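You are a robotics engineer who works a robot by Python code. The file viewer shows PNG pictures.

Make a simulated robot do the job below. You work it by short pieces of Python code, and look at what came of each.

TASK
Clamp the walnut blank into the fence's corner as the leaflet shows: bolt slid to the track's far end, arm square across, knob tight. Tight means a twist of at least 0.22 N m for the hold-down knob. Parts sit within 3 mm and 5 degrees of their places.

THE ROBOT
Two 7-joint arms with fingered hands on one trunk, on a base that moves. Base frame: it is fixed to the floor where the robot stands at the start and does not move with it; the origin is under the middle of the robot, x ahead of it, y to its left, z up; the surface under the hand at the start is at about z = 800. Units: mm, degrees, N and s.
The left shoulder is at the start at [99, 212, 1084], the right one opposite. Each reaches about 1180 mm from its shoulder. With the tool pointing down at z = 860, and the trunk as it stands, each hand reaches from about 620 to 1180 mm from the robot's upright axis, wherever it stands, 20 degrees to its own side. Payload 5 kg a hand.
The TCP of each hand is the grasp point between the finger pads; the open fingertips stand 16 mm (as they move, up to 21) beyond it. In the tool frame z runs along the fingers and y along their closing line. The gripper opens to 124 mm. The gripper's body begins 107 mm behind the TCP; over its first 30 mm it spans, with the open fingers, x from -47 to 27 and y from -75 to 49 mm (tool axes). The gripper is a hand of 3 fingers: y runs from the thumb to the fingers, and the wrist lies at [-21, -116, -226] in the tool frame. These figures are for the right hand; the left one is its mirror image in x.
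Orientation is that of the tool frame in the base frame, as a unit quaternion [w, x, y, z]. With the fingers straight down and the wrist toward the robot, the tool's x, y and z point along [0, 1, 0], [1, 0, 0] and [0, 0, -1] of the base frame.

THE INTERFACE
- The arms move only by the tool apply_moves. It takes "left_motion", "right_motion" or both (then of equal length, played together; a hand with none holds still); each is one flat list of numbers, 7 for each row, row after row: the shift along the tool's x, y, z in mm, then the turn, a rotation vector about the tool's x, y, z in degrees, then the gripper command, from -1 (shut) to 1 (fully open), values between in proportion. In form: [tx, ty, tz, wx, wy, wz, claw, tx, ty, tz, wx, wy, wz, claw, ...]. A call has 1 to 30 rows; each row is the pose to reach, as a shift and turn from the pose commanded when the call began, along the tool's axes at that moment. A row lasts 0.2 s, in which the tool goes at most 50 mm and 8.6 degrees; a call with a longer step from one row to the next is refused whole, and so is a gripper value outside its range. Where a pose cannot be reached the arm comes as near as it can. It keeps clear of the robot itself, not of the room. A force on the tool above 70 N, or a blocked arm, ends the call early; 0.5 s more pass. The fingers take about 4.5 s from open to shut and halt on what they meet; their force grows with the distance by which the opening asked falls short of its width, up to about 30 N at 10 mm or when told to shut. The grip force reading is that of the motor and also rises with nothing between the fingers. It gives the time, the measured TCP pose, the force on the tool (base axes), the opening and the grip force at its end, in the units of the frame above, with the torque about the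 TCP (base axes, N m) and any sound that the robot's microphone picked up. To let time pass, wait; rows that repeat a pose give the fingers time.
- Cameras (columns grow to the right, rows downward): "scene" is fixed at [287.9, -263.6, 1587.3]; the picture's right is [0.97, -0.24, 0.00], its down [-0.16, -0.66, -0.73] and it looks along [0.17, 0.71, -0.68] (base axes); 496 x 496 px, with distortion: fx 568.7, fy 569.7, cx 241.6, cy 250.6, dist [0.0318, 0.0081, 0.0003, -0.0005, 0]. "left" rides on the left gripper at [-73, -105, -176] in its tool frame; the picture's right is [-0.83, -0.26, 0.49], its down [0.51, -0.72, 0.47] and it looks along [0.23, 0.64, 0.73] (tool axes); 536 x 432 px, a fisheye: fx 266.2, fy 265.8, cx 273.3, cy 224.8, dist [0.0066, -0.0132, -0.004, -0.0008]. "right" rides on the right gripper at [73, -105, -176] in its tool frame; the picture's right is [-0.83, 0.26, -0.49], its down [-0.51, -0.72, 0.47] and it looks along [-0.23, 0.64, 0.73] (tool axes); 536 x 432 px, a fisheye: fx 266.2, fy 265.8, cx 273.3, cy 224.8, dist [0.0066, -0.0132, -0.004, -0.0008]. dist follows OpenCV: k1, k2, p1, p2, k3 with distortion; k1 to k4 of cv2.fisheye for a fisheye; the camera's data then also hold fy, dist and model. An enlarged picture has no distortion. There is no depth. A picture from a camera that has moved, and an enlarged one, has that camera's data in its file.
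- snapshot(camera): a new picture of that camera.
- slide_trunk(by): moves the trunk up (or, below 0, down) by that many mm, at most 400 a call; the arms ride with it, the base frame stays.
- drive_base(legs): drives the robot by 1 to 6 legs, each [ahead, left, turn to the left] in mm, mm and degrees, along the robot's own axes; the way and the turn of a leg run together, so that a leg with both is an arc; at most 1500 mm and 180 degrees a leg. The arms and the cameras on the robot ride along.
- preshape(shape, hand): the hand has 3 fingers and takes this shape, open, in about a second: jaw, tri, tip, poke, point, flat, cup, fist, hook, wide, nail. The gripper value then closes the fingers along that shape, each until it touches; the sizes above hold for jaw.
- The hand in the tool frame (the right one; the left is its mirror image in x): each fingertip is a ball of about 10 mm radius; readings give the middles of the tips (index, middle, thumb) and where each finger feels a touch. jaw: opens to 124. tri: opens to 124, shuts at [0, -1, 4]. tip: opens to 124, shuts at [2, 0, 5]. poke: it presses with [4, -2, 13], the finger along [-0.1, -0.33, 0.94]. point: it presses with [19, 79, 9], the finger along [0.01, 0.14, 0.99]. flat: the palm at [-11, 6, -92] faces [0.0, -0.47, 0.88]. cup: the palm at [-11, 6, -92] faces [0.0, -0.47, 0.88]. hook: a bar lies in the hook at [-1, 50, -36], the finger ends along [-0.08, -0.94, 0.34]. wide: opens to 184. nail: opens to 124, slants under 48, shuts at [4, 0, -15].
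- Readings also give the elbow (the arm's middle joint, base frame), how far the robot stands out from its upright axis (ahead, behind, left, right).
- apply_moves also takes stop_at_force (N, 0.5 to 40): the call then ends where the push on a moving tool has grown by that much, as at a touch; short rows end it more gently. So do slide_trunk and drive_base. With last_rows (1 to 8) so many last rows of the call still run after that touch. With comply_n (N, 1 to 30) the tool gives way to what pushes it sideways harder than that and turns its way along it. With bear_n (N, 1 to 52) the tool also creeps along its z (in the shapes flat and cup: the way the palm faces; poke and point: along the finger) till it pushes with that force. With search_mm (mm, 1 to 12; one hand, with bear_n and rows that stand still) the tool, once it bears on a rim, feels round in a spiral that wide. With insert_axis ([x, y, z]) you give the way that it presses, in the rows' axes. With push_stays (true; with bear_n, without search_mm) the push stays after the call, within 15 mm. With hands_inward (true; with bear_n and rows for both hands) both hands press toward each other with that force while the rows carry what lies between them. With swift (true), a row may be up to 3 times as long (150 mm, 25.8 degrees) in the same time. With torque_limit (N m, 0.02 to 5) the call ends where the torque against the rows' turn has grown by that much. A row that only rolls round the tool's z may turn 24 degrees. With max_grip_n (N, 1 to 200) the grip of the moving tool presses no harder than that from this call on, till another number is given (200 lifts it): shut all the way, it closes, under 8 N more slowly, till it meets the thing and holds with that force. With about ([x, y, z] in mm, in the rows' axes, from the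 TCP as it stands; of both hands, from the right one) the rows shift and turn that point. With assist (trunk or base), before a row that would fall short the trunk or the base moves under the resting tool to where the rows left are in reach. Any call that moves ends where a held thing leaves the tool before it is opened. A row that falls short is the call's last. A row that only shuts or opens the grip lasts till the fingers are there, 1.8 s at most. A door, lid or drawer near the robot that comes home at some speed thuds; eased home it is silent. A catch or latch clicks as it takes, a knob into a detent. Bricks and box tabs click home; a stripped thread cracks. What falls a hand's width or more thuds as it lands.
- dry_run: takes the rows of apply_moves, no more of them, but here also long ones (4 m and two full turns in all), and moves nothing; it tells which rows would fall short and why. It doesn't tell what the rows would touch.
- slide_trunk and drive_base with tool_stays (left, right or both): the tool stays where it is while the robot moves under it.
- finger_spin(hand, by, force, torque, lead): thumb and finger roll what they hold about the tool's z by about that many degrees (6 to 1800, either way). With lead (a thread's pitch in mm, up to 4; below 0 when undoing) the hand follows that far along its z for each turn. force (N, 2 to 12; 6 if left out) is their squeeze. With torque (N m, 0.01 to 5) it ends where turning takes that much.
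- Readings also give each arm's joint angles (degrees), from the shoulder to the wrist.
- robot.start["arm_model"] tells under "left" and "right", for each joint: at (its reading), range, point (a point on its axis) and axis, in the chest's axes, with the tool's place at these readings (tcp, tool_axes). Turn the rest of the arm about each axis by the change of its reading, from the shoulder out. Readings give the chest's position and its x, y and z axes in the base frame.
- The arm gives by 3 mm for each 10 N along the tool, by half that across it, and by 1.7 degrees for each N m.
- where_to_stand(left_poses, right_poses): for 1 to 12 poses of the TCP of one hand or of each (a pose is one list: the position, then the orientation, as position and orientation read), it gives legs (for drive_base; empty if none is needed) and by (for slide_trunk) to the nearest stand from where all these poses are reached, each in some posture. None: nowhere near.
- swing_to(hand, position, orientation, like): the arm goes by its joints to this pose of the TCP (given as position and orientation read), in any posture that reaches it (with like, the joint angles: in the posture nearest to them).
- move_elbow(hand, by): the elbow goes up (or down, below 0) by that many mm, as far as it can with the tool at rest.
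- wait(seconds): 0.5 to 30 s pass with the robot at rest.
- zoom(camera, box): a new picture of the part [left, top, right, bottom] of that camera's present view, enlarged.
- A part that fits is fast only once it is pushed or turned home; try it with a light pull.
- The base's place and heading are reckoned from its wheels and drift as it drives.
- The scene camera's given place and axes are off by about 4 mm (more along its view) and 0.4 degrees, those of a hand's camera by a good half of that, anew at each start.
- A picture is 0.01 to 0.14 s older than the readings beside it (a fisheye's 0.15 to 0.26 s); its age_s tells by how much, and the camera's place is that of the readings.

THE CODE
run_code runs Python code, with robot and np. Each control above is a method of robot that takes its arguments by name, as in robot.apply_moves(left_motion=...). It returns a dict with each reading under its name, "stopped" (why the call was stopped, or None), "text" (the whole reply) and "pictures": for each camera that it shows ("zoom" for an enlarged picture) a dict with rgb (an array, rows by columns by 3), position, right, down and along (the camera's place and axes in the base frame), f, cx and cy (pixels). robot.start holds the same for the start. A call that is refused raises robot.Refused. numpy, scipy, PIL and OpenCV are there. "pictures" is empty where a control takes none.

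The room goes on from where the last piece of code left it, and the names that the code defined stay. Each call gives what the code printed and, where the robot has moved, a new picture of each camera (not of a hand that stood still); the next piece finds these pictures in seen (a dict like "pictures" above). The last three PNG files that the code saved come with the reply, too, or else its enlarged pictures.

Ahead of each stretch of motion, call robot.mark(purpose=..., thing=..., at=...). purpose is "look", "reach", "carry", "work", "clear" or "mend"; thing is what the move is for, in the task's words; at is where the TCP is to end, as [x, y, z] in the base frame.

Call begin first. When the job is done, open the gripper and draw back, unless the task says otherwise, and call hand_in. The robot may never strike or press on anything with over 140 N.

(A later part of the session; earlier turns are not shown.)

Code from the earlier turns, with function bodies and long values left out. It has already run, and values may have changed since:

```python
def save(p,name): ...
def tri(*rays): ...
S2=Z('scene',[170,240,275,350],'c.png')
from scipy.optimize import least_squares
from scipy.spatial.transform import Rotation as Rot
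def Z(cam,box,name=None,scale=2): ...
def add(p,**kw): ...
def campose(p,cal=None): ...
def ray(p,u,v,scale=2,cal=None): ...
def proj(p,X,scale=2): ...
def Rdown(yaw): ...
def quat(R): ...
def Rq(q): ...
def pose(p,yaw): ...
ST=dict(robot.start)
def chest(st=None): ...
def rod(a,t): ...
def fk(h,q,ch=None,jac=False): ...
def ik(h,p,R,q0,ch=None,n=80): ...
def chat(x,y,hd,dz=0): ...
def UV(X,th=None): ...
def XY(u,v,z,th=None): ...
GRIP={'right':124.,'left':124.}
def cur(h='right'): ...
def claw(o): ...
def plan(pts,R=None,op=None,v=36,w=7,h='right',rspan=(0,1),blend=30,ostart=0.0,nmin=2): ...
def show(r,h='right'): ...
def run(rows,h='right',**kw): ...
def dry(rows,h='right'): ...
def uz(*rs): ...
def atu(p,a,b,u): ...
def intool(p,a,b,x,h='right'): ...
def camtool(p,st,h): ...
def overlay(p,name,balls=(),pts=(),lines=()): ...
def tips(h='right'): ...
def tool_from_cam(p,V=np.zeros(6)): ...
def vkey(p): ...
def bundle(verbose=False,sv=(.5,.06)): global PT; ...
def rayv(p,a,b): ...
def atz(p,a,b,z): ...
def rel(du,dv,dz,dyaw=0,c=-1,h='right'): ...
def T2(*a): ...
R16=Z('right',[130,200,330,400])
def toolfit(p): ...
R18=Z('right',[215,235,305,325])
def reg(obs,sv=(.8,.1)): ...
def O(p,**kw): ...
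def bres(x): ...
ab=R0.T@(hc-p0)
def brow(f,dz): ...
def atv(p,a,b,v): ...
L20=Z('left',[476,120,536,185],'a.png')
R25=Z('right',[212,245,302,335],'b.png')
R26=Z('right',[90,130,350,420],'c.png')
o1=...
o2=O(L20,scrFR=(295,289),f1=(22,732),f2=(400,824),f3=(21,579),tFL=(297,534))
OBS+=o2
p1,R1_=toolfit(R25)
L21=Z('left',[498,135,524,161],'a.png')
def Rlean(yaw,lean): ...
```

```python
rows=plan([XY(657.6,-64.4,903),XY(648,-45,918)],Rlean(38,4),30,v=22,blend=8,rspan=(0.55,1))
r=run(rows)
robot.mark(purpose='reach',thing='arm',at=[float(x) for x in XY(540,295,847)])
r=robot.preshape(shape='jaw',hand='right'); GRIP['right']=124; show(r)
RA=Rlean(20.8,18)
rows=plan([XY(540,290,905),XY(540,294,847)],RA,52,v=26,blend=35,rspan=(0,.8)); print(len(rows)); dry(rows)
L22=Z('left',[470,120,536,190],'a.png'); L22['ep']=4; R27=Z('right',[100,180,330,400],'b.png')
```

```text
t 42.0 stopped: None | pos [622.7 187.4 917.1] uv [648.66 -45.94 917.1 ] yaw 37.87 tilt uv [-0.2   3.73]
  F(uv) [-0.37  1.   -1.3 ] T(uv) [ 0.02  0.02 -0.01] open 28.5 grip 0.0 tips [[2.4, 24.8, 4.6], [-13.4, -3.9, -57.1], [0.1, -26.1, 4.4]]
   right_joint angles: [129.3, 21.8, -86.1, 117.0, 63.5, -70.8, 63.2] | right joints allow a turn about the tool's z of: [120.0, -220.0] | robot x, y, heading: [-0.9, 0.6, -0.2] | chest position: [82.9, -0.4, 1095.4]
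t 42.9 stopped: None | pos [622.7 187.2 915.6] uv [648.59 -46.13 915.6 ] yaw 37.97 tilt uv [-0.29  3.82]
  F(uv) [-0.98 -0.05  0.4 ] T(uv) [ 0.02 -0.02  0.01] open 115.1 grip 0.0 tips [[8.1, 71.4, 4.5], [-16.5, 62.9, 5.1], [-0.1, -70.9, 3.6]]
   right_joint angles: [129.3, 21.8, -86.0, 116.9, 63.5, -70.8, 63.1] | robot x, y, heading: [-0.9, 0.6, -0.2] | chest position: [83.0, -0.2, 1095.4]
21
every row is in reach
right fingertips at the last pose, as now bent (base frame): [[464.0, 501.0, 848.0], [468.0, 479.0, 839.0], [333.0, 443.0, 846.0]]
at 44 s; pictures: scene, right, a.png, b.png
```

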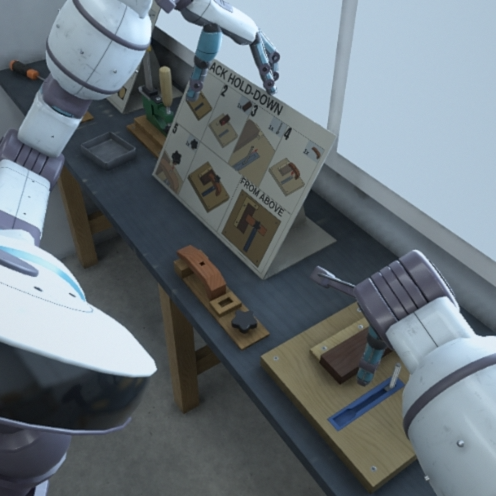

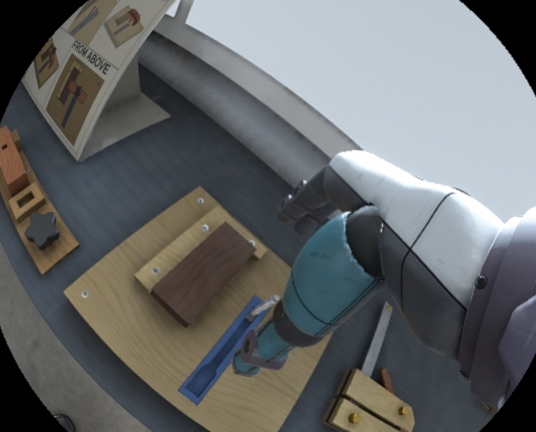

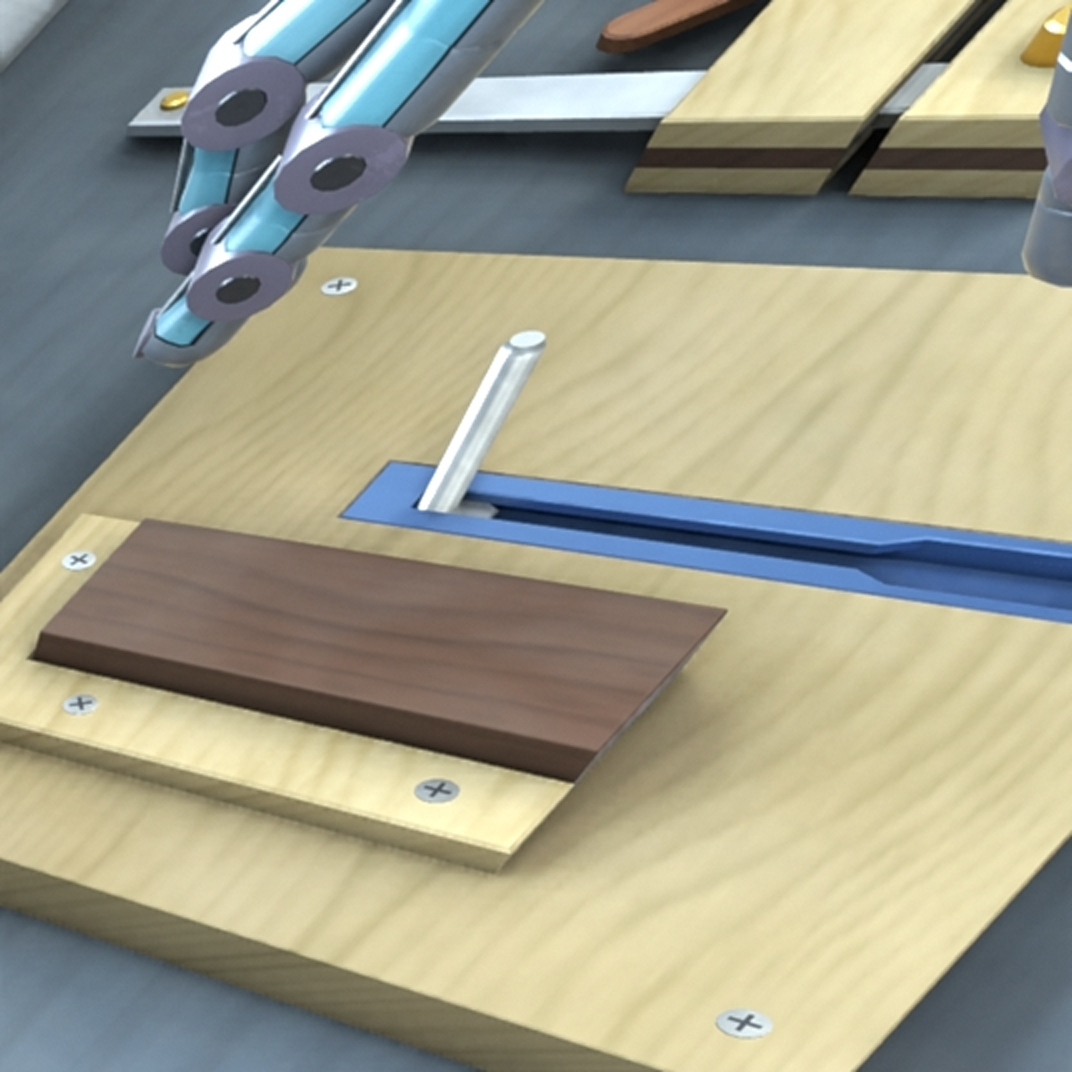

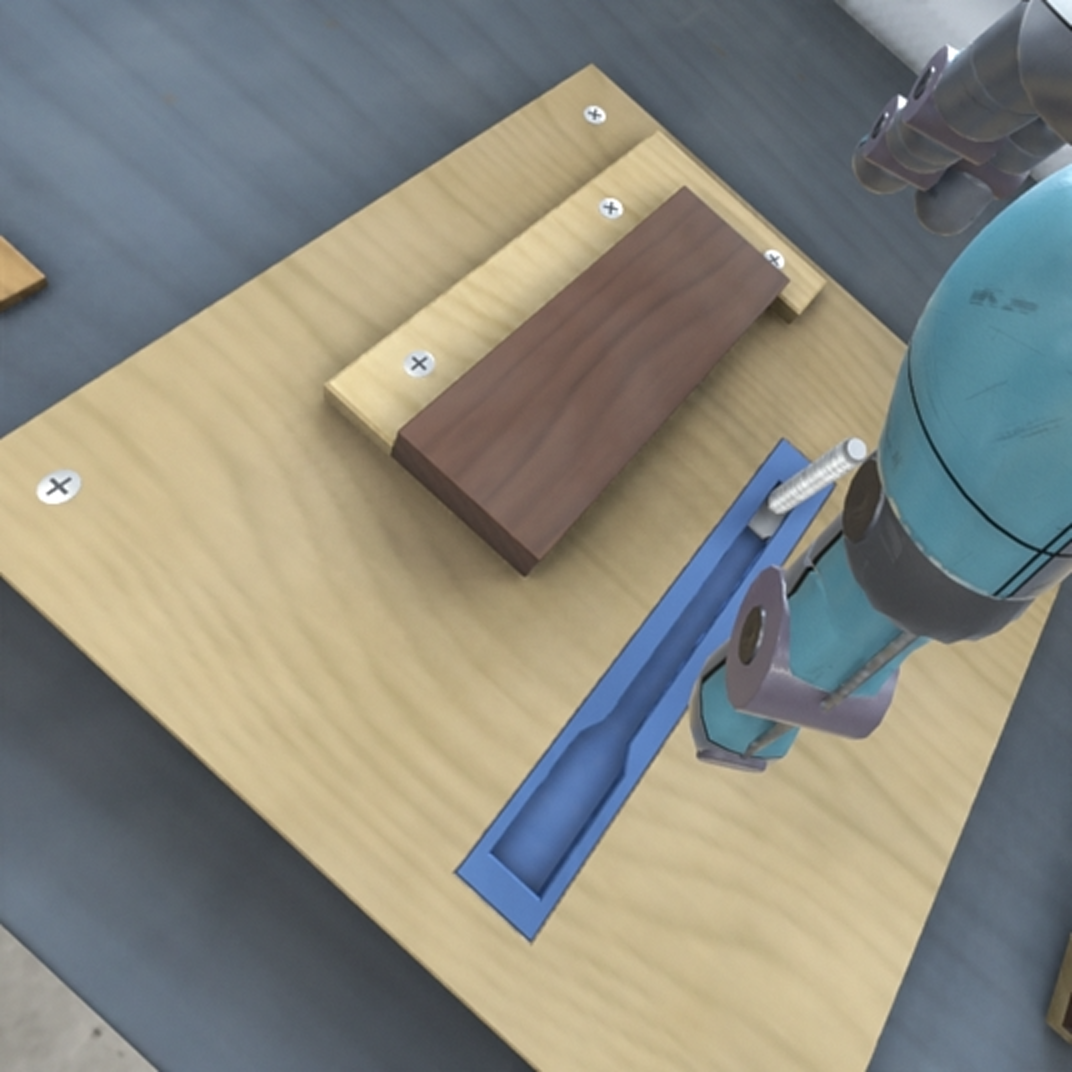

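```python
o1=O(R27,scrNL=(59,486),scrFL=(594,115),f1=(610,208),f2=(419,363),tNL=(455,873),tNR=(531,942),tFL=(783,437)); reg(o1); OBS+=o1
o2=O(L22,scrFR=(339,285),f1=(80,704),f2=(437,790),f3=(78,560),tFL=(339,517),tFR=(389,460),scrNL=(744,1023)); reg(o2); OBS+=o2
S9=Z('scene',[360,340,420,400],'c.png')
print('bolt top',T2((R27,857,449),(L22,527,340)))
r=run(rows)
R28=Z('right',[130,150,370,390]); overlay(R28,'a.png',tips()); L23=Z('left',[430,260,520,370]); L23['ep']=5; overlay(L23,'b.png',tips())
```

```text
reg right [-0.44  0.2  -1.    0.03 -0.    0.04] res [0.25 0.25 0.21 0.26 0.21 0.08 0.  ]
reg left [ 0.44 -0.24 -0.08 -0.03 -0.01  0.01] res [0.26 0.15 0.05 0.24 0.26 0.25 0.03]
bolt top (array([657.11, -64.51, 878.17]), [0.25, 0.25])
t 50.7 stopped: None | pos [399.4 467.3 849.4] uv [539.31 295.01 849.4 ] yaw 20.49 tilt uv [ 0.36 17.67]
  F(uv) [-1.07 -0.56  0.3 ] T(uv) [-0.03  0.01  0.01] open 52.2 grip 0.0 tips [[8.1, 35.2, 5.1], [-15.6, 35.5, 4.5], [0.0, -36.8, 2.7]]
   right_joint angles: [124.2, -16.8, -92.3, 108.3, 46.9, -84.3, 113.1] | right joints allow a turn about the tool's z of: [30.0, -90.0] | robot x, y, heading: [-0.9, 0.6, -0.2] | chest position: [83.1, -0.2, 1095.1]
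at 51 s; pictures: scene, right, c.png, a.png, b.png
```

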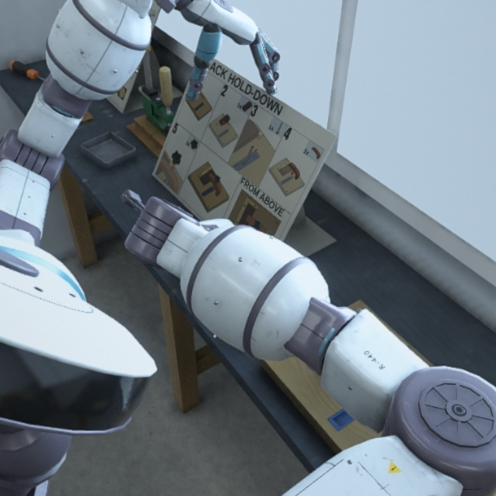

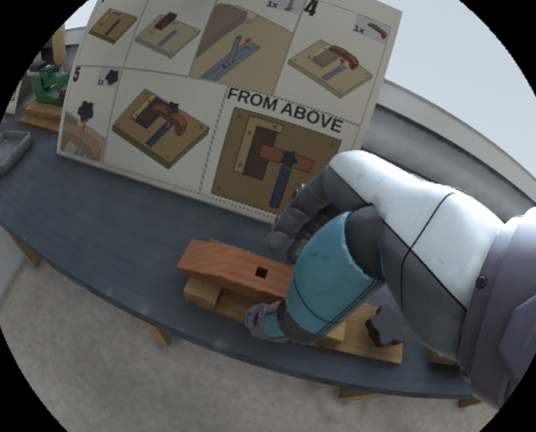

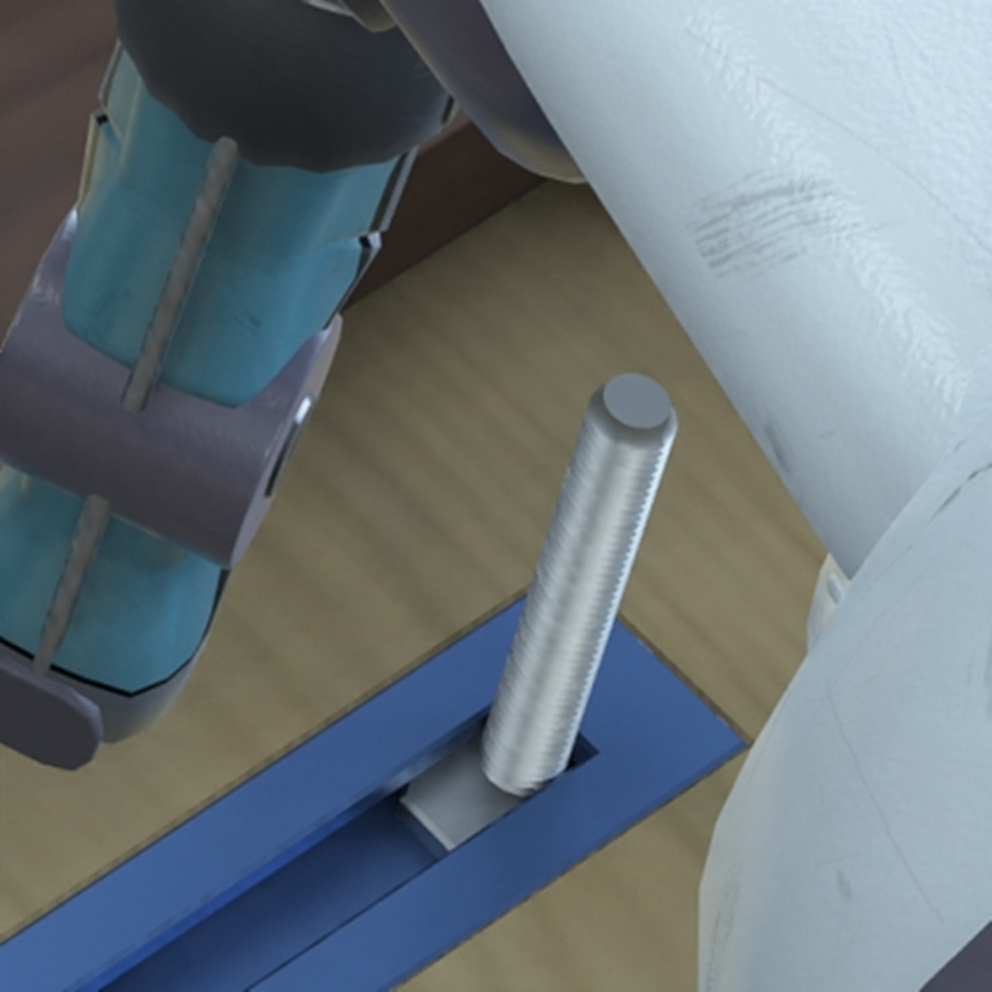

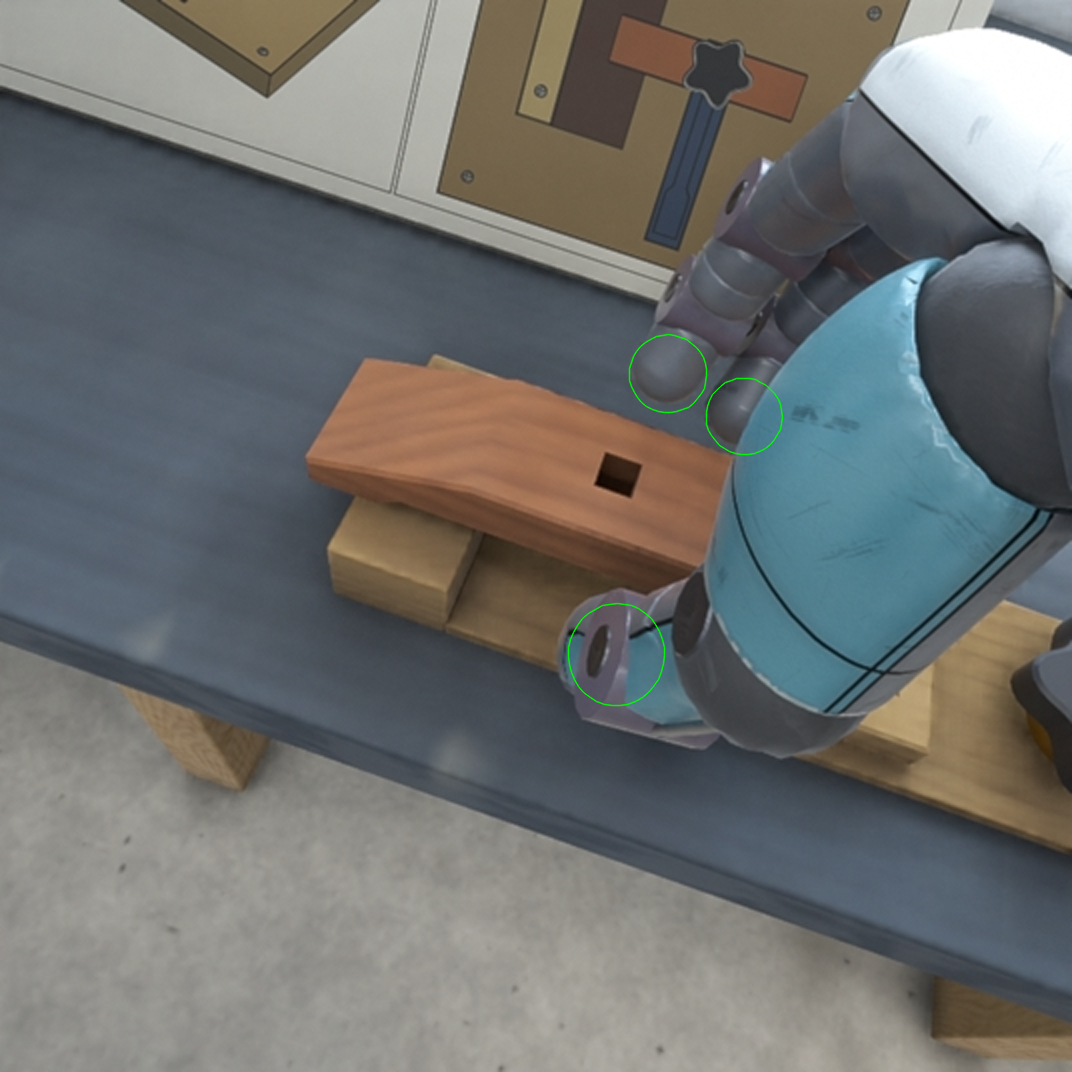

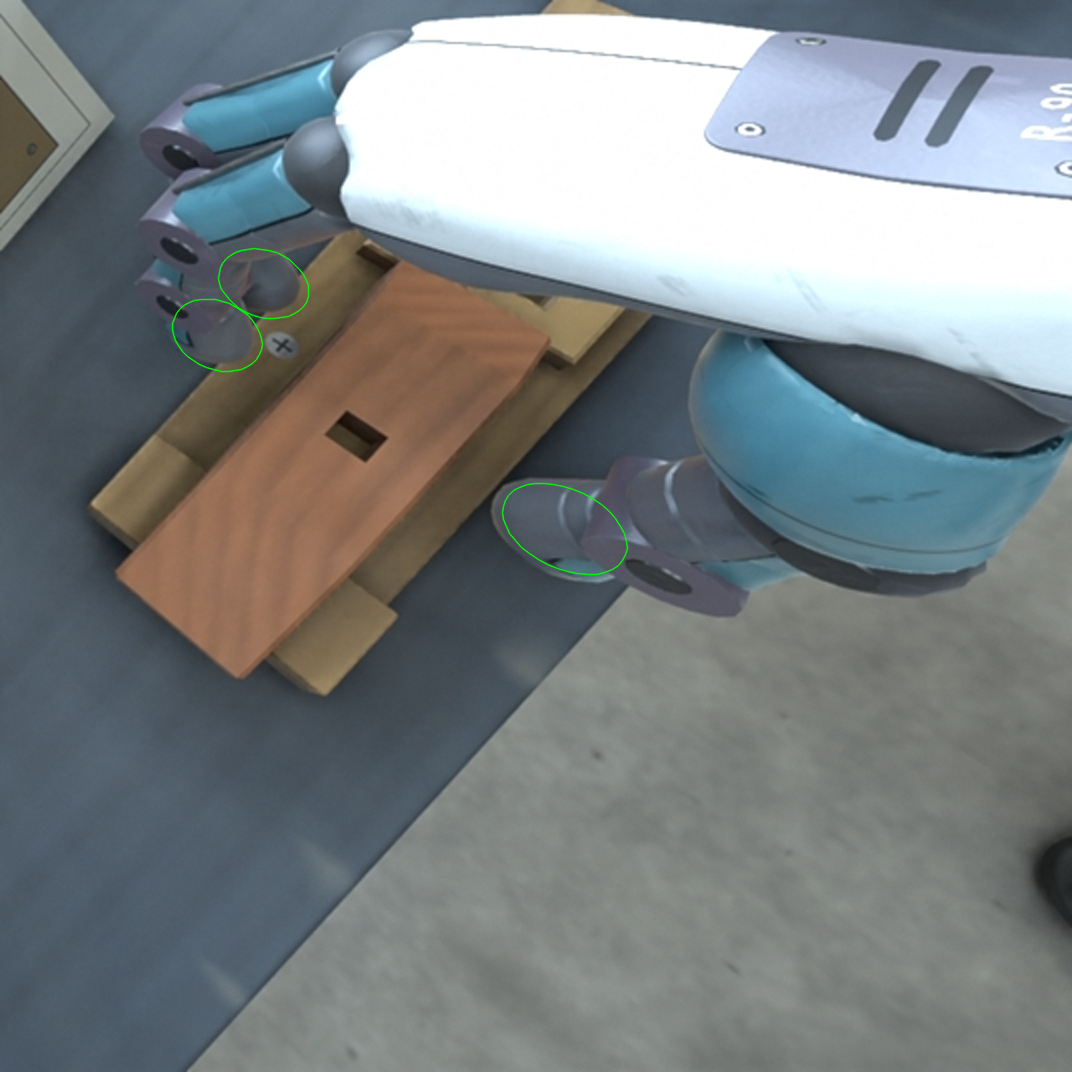

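```python
o1=O(R28,hFL=(606,452),hFR=(642,462),hNR=(632,498),hNL=(594,487),aFL=(364,359),aNL=(306,457)); reg(o1); OBS+=o1
p1,R1_=toolfit(R28); print(UV(p1))
r=run([rel(0.5,0,-2,0,claw(44)),rel(0.5,0,-2,0,-1)],max_grip_n=12)
R29=Z('right',[170,210,310,340],'a.png'); L24=Z('left',[430,260,520,370],'b.png'); L24['ep']=5
```

```text
reg right [ 0.37 -0.08 -0.32  0.01  0.03  0.02] res [0.16 0.49 0.16 0.39 0.46 0.47]
[540.47 295.35 849.79]
t 52.6 stopped: None | pos [401.2 467.7 846.2] uv [541.14 294.75 846.2 ] yaw 20.49 tilt uv [ 0.36 17.67]
  F(uv) [0.  0.  0.3] T(uv) [ 0.01  0.01 -0.01] open 27.2 grip 11.9 tips [[9.2, 22.5, 5.0], [-15.8, 23.1, 5.5], [-0.4, -25.4, 3.3]]
   right_touch: [[9.2, 16.2, 4.8], [-16.0, 15.1, 4.8], [0.3, -16.7, 3.6]] | right_joint angles: [124.1, -16.8, -92.5, 108.1, 46.8, -84.1, 113.0] | right joints allow a turn about the tool's z of: [30.0, -80.0] | robot x, y, heading: [-0.9, 0.6, -0.2] | chest position: [83.0, -0.2, 1095.1]
at 53 s; pictures: scene, right, a.png, b.png
```

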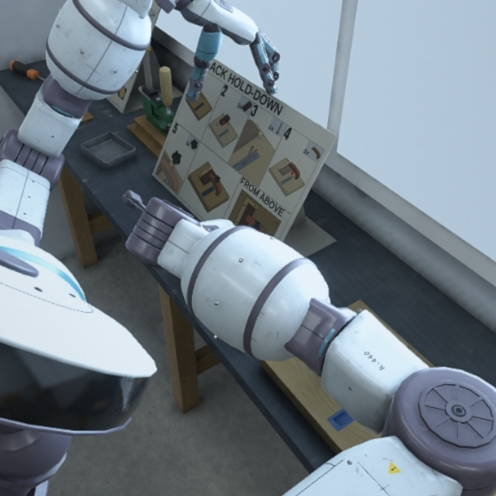

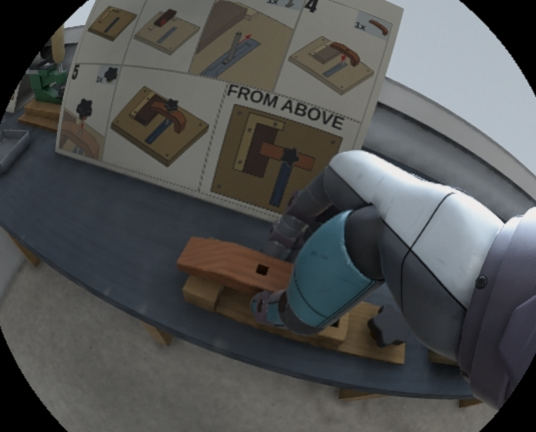

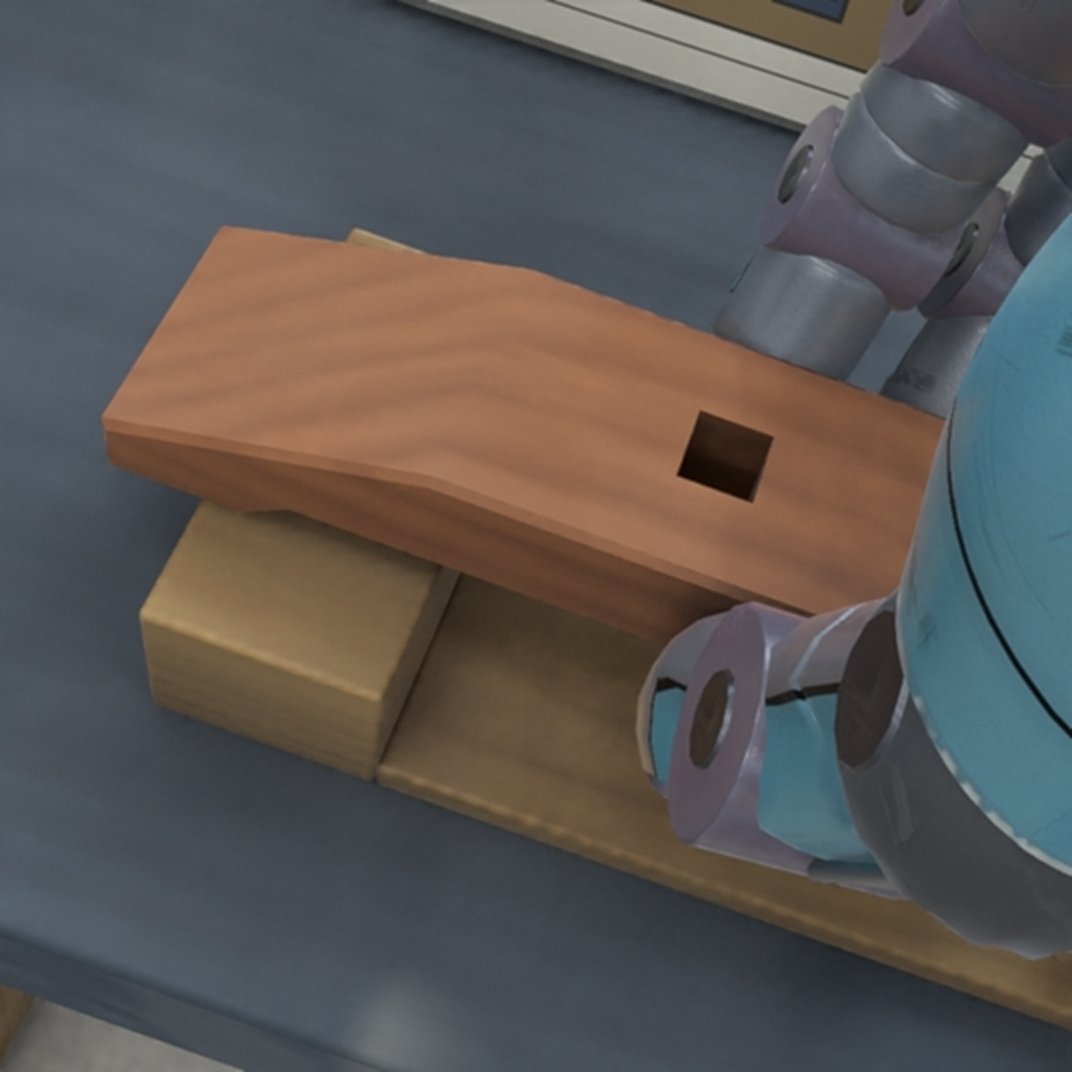

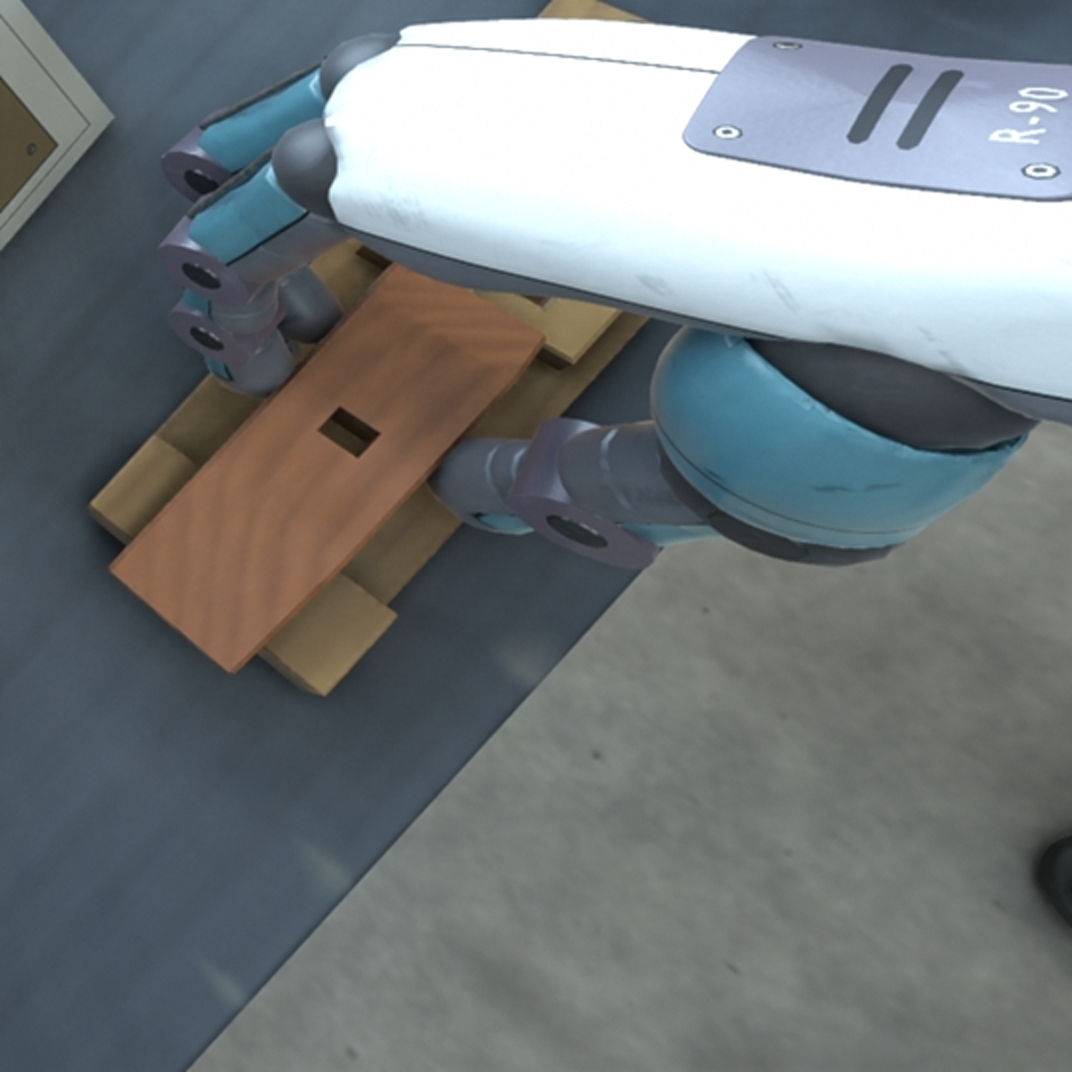

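```python
u0=UV(cur()[0]); tu=u0[0]+115.8; tv=u0[1]-371.8
robot.mark(purpose='carry',thing='arm',at=[float(x) for x in XY(tu,tv,866)])
rows=plan([XY(u0[0],u0[1],906),XY(600,tv,906),XY(tu,tv,900)],None,v=30,blend=35)
for row in rows: row[6]=-1
print(len(rows)); dry(rows)
r=run(rows)
R30=Z('right',[170,210,310,340],'a.png'); L25=Z('left',[460,110,536,200],'b.png'); L25['ep']=6; R31=Z('right',[60,160,330,430],'c.png')
```

```text
21
every row is in reach
right fingertips at the last pose, as now bent (base frame): [[660.0, 180.0, 898.0], [669.0, 158.0, 890.0], [618.0, 155.0, 896.0]]
t 57.2 stopped: None | pos [643.1 162.5 899.8] uv [658.89 -76.46 899.8 ] yaw 20.59 tilt uv [ 0.25 17.62]
  F(uv) [ 0.29  0.21 -0.8 ] T(uv) [-0.02  0.02 -0.01] open 27.0 grip 12.4 tips [[9.2, 22.5, 5.0], [-15.8, 23.1, 5.5], [-0.4, -25.4, 3.3]]
   right_touch: [[9.1, 16.0, 5.1], [-16.0, 16.2, 5.6], [-0.1, -17.3, 3.7]] | right_joint angles: [124.9, 27.8, -85.7, 119.1, 58.9, -67.6, 82.2] | right joints allow a turn about the tool's z of: [150.0, -230.0] | robot x, y, heading: [-0.9, 0.6, -0.2] | chest position: [83.4, -0.3, 1097.5]
at 57 s; pictures: scene, right, a.png, b.png, c.png
```

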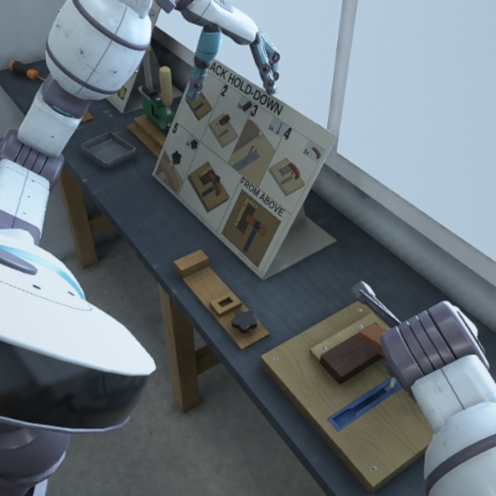

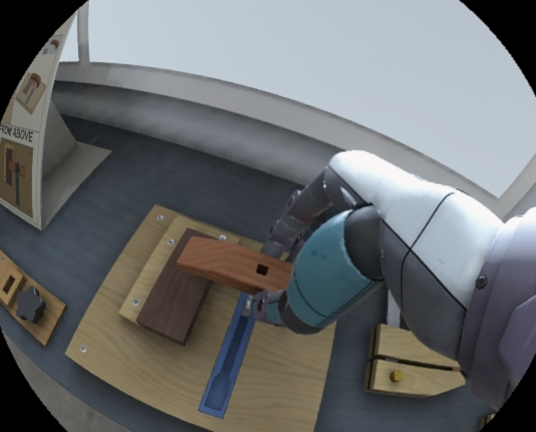

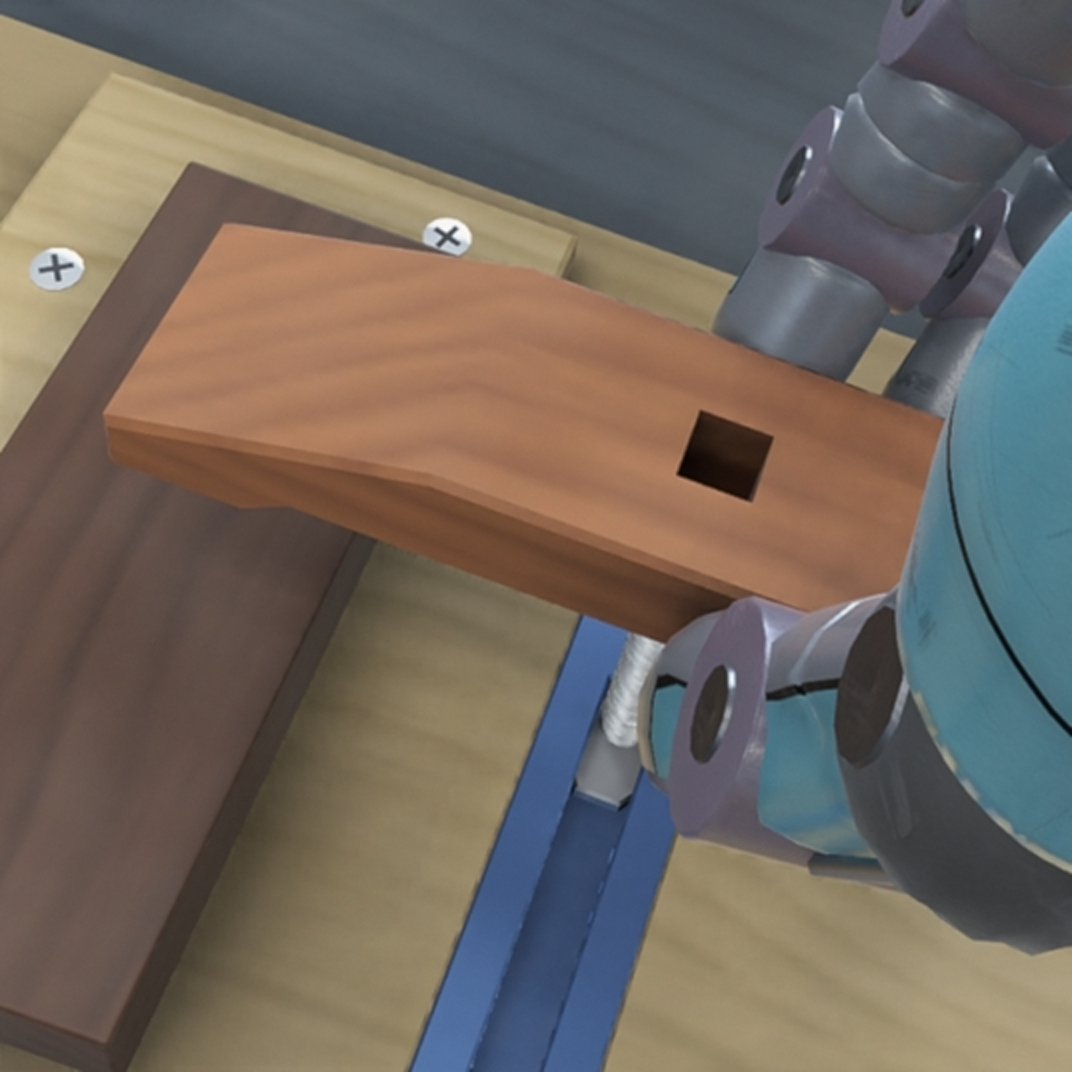

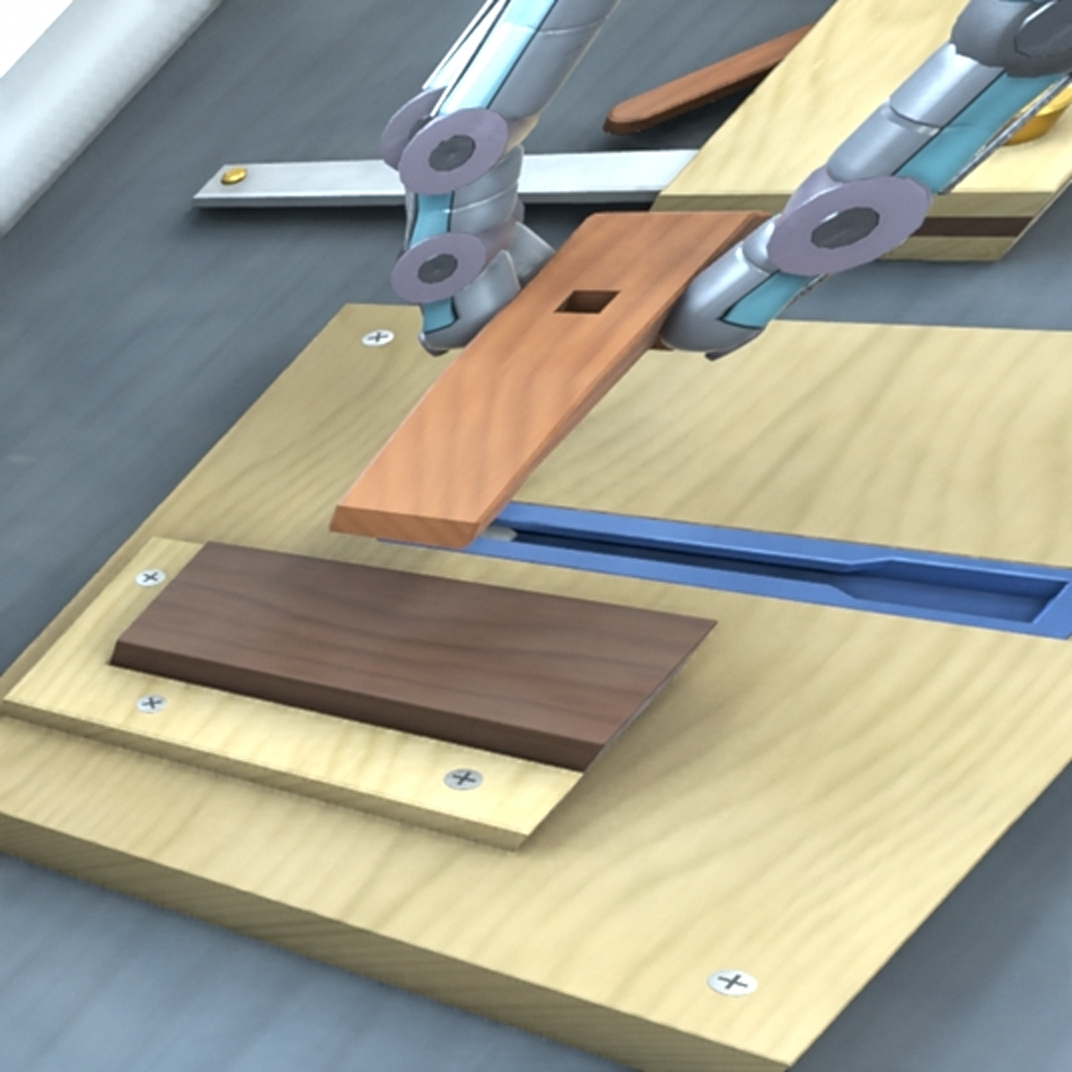

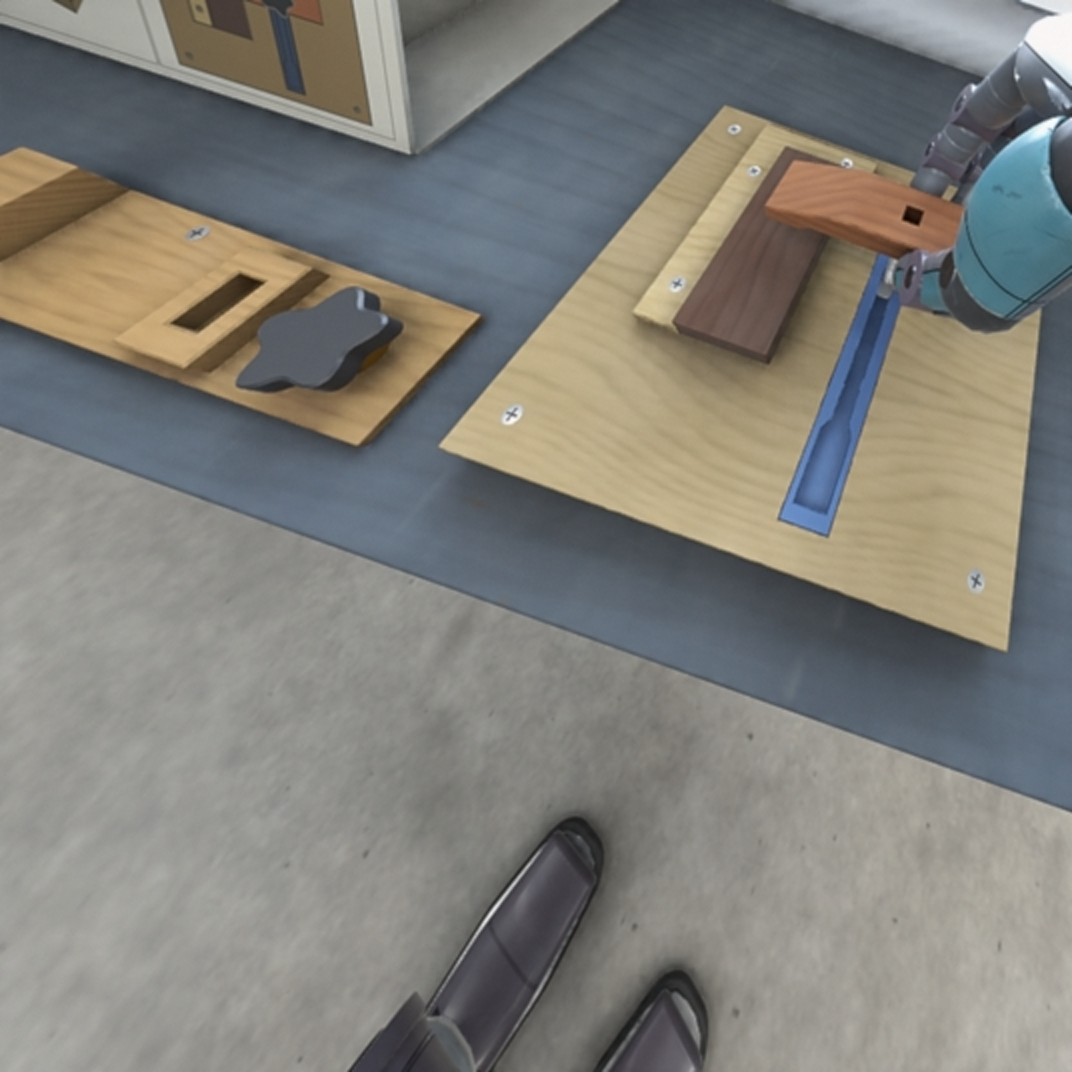

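```python
o1=O(R31,scrNL=(512,414),scrFL=(734,129),f2=(677,284),scrNR=(976,581),tNL=(778,520),tNR=(829,536))+O(R30,f1=(56,268),f3=(447,236)); reg(o1); OBS+=o1
o2=O(L25,scrFR=(377,337),f1=(151,703),f2=(463,778),f3=(150,577),scrNL=(732,982)); reg(o2); OBS+=o2
AO=O(R30,hFL=(701,410),hFR=(774,436),hNR=(753,502),hNL=(677,475),aFL=(224,224),aNL=(104,414))+O(L25,hFL=(554,312),hFR=(573,290),hNR=(618,291),hNL=(599,313),aFL=(339,506),aNL=(478,521))
for k in ('hFL','hFR','hNR','hNL','aFL','aNL'): print(k,T2(*[(p,*uv) for p,kk,uv in AO if kk==k]))
H0=np.mean([PT[k] for k in ('hFL','hFR','hNR','hNL')],0)
def armfit(AO,z0=905):
    def res(x):
        c=XY(*x[:3]); Rb=Rot.from_rotvec(np.radians(XY(*x[3:6]))).as_matrix()
        return np.r_[np.concatenate([np.cross(c+Rb@(PT[k]-H0)-rayv(p,*uv)[0],rayv(p,*uv)[1])/(0.2 if k[0]=='h' else 0.4) for p,k,uv in AO]),x[3:6]/3]
    s=least_squares(res,[657,-64,z0,0,0,0]); print(s.x,s.cost); return s.x
ax=armfit(AO)
print('bolt rear edge',UV(atz(R30,578,790,819.9)),UV(atz(R30,619,805,819.9)))
```

```text
reg right [-0.32  1.02  0.84 -0.06  0.03 -0.01] res [0.25 0.11 0.12 0.13 0.36 0.44 0.17 0.08]
reg left [ 0.41 -0.16  0.17 -0.04 -0.01  0.02] res [0.17 0.14 0.1  0.06 0.09]
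hFL (array([661.5 , -59.55, 905.63]), [0.16, 0.16])
hFR (array([661.71, -68.67, 905.45]), [0.07, 0.07])
hNR (array([652.73, -68.74, 905.43]), [0.03, 0.03])
hNL (array([652.45, -59.52, 905.8 ]), [0.02, 0.02])
aFL (array([672.56,   5.65, 891.03]), [0.07, 0.07])
aNL (array([642.2 ,   5.64, 892.16]), [0.19, 0.19])
[657.11 -64.14 905.57   0.3    2.05  -0.59] 5.491930048587617
bolt rear edge [645.2  -61.06 819.9 ] [645.14 -67.5  819.9 ]
at 57 s; pictures: none, as the robot has not moved
```

```python
p1,R1_=toolfit(R30); ab=R1_.T@(XY(*ax[:3])-p1); rv=R1_.T@XY(-0.3,-1.9,0.5)
def arow(f,dz): return list(R1_.T@XY(0.0*f,-0.3*f,dz))+list(rv*f)+[-1]
rows=[arow(.5,-1.5),arow(1,-4)]+[arow(1,-z) for z in (6,7.5,9,11,14,18,22,26,30,32.5,34,35,36)]
r=run(rows,about=[float(a) for a in ab],stop_at_force=4)
R32=Z('right',[170,210,310,340],'a.png'); L26=Z('left',[460,110,536,200],'b.png'); L26['ep']=7
```

```text
t 60.6 stopped: None | pos [641.7 163.3 864.9] uv [657.87 -75.22 864.9 ] yaw 21.00 tilt uv [ 2.15 17.5 ]
  F(uv) [0.12 0.6  2.3 ] T(uv) [ 0.02  0.07 -0.02] open 26.6 grip 11.6 tips [[7.8, 23.0, 5.1], [-14.8, 22.2, 5.3], [-0.4, -25.4, 3.3]]
   right_touch: [[7.8, 14.7, 4.8], [-14.9, 14.5, 5.4], [-0.7, -16.5, 4.6]] | right_joint angles: [122.1, 28.3, -87.9, 120.1, 52.5, -65.6, 83.4] | right joints allow a turn about the tool's z of: [100.0, -230.0] | robot x, y, heading: [-0.9, 0.6, -0.2] | chest position: [83.2, -0.3, 1097.5]
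at 61 s; pictures: scene, right, a.png, b.png
```

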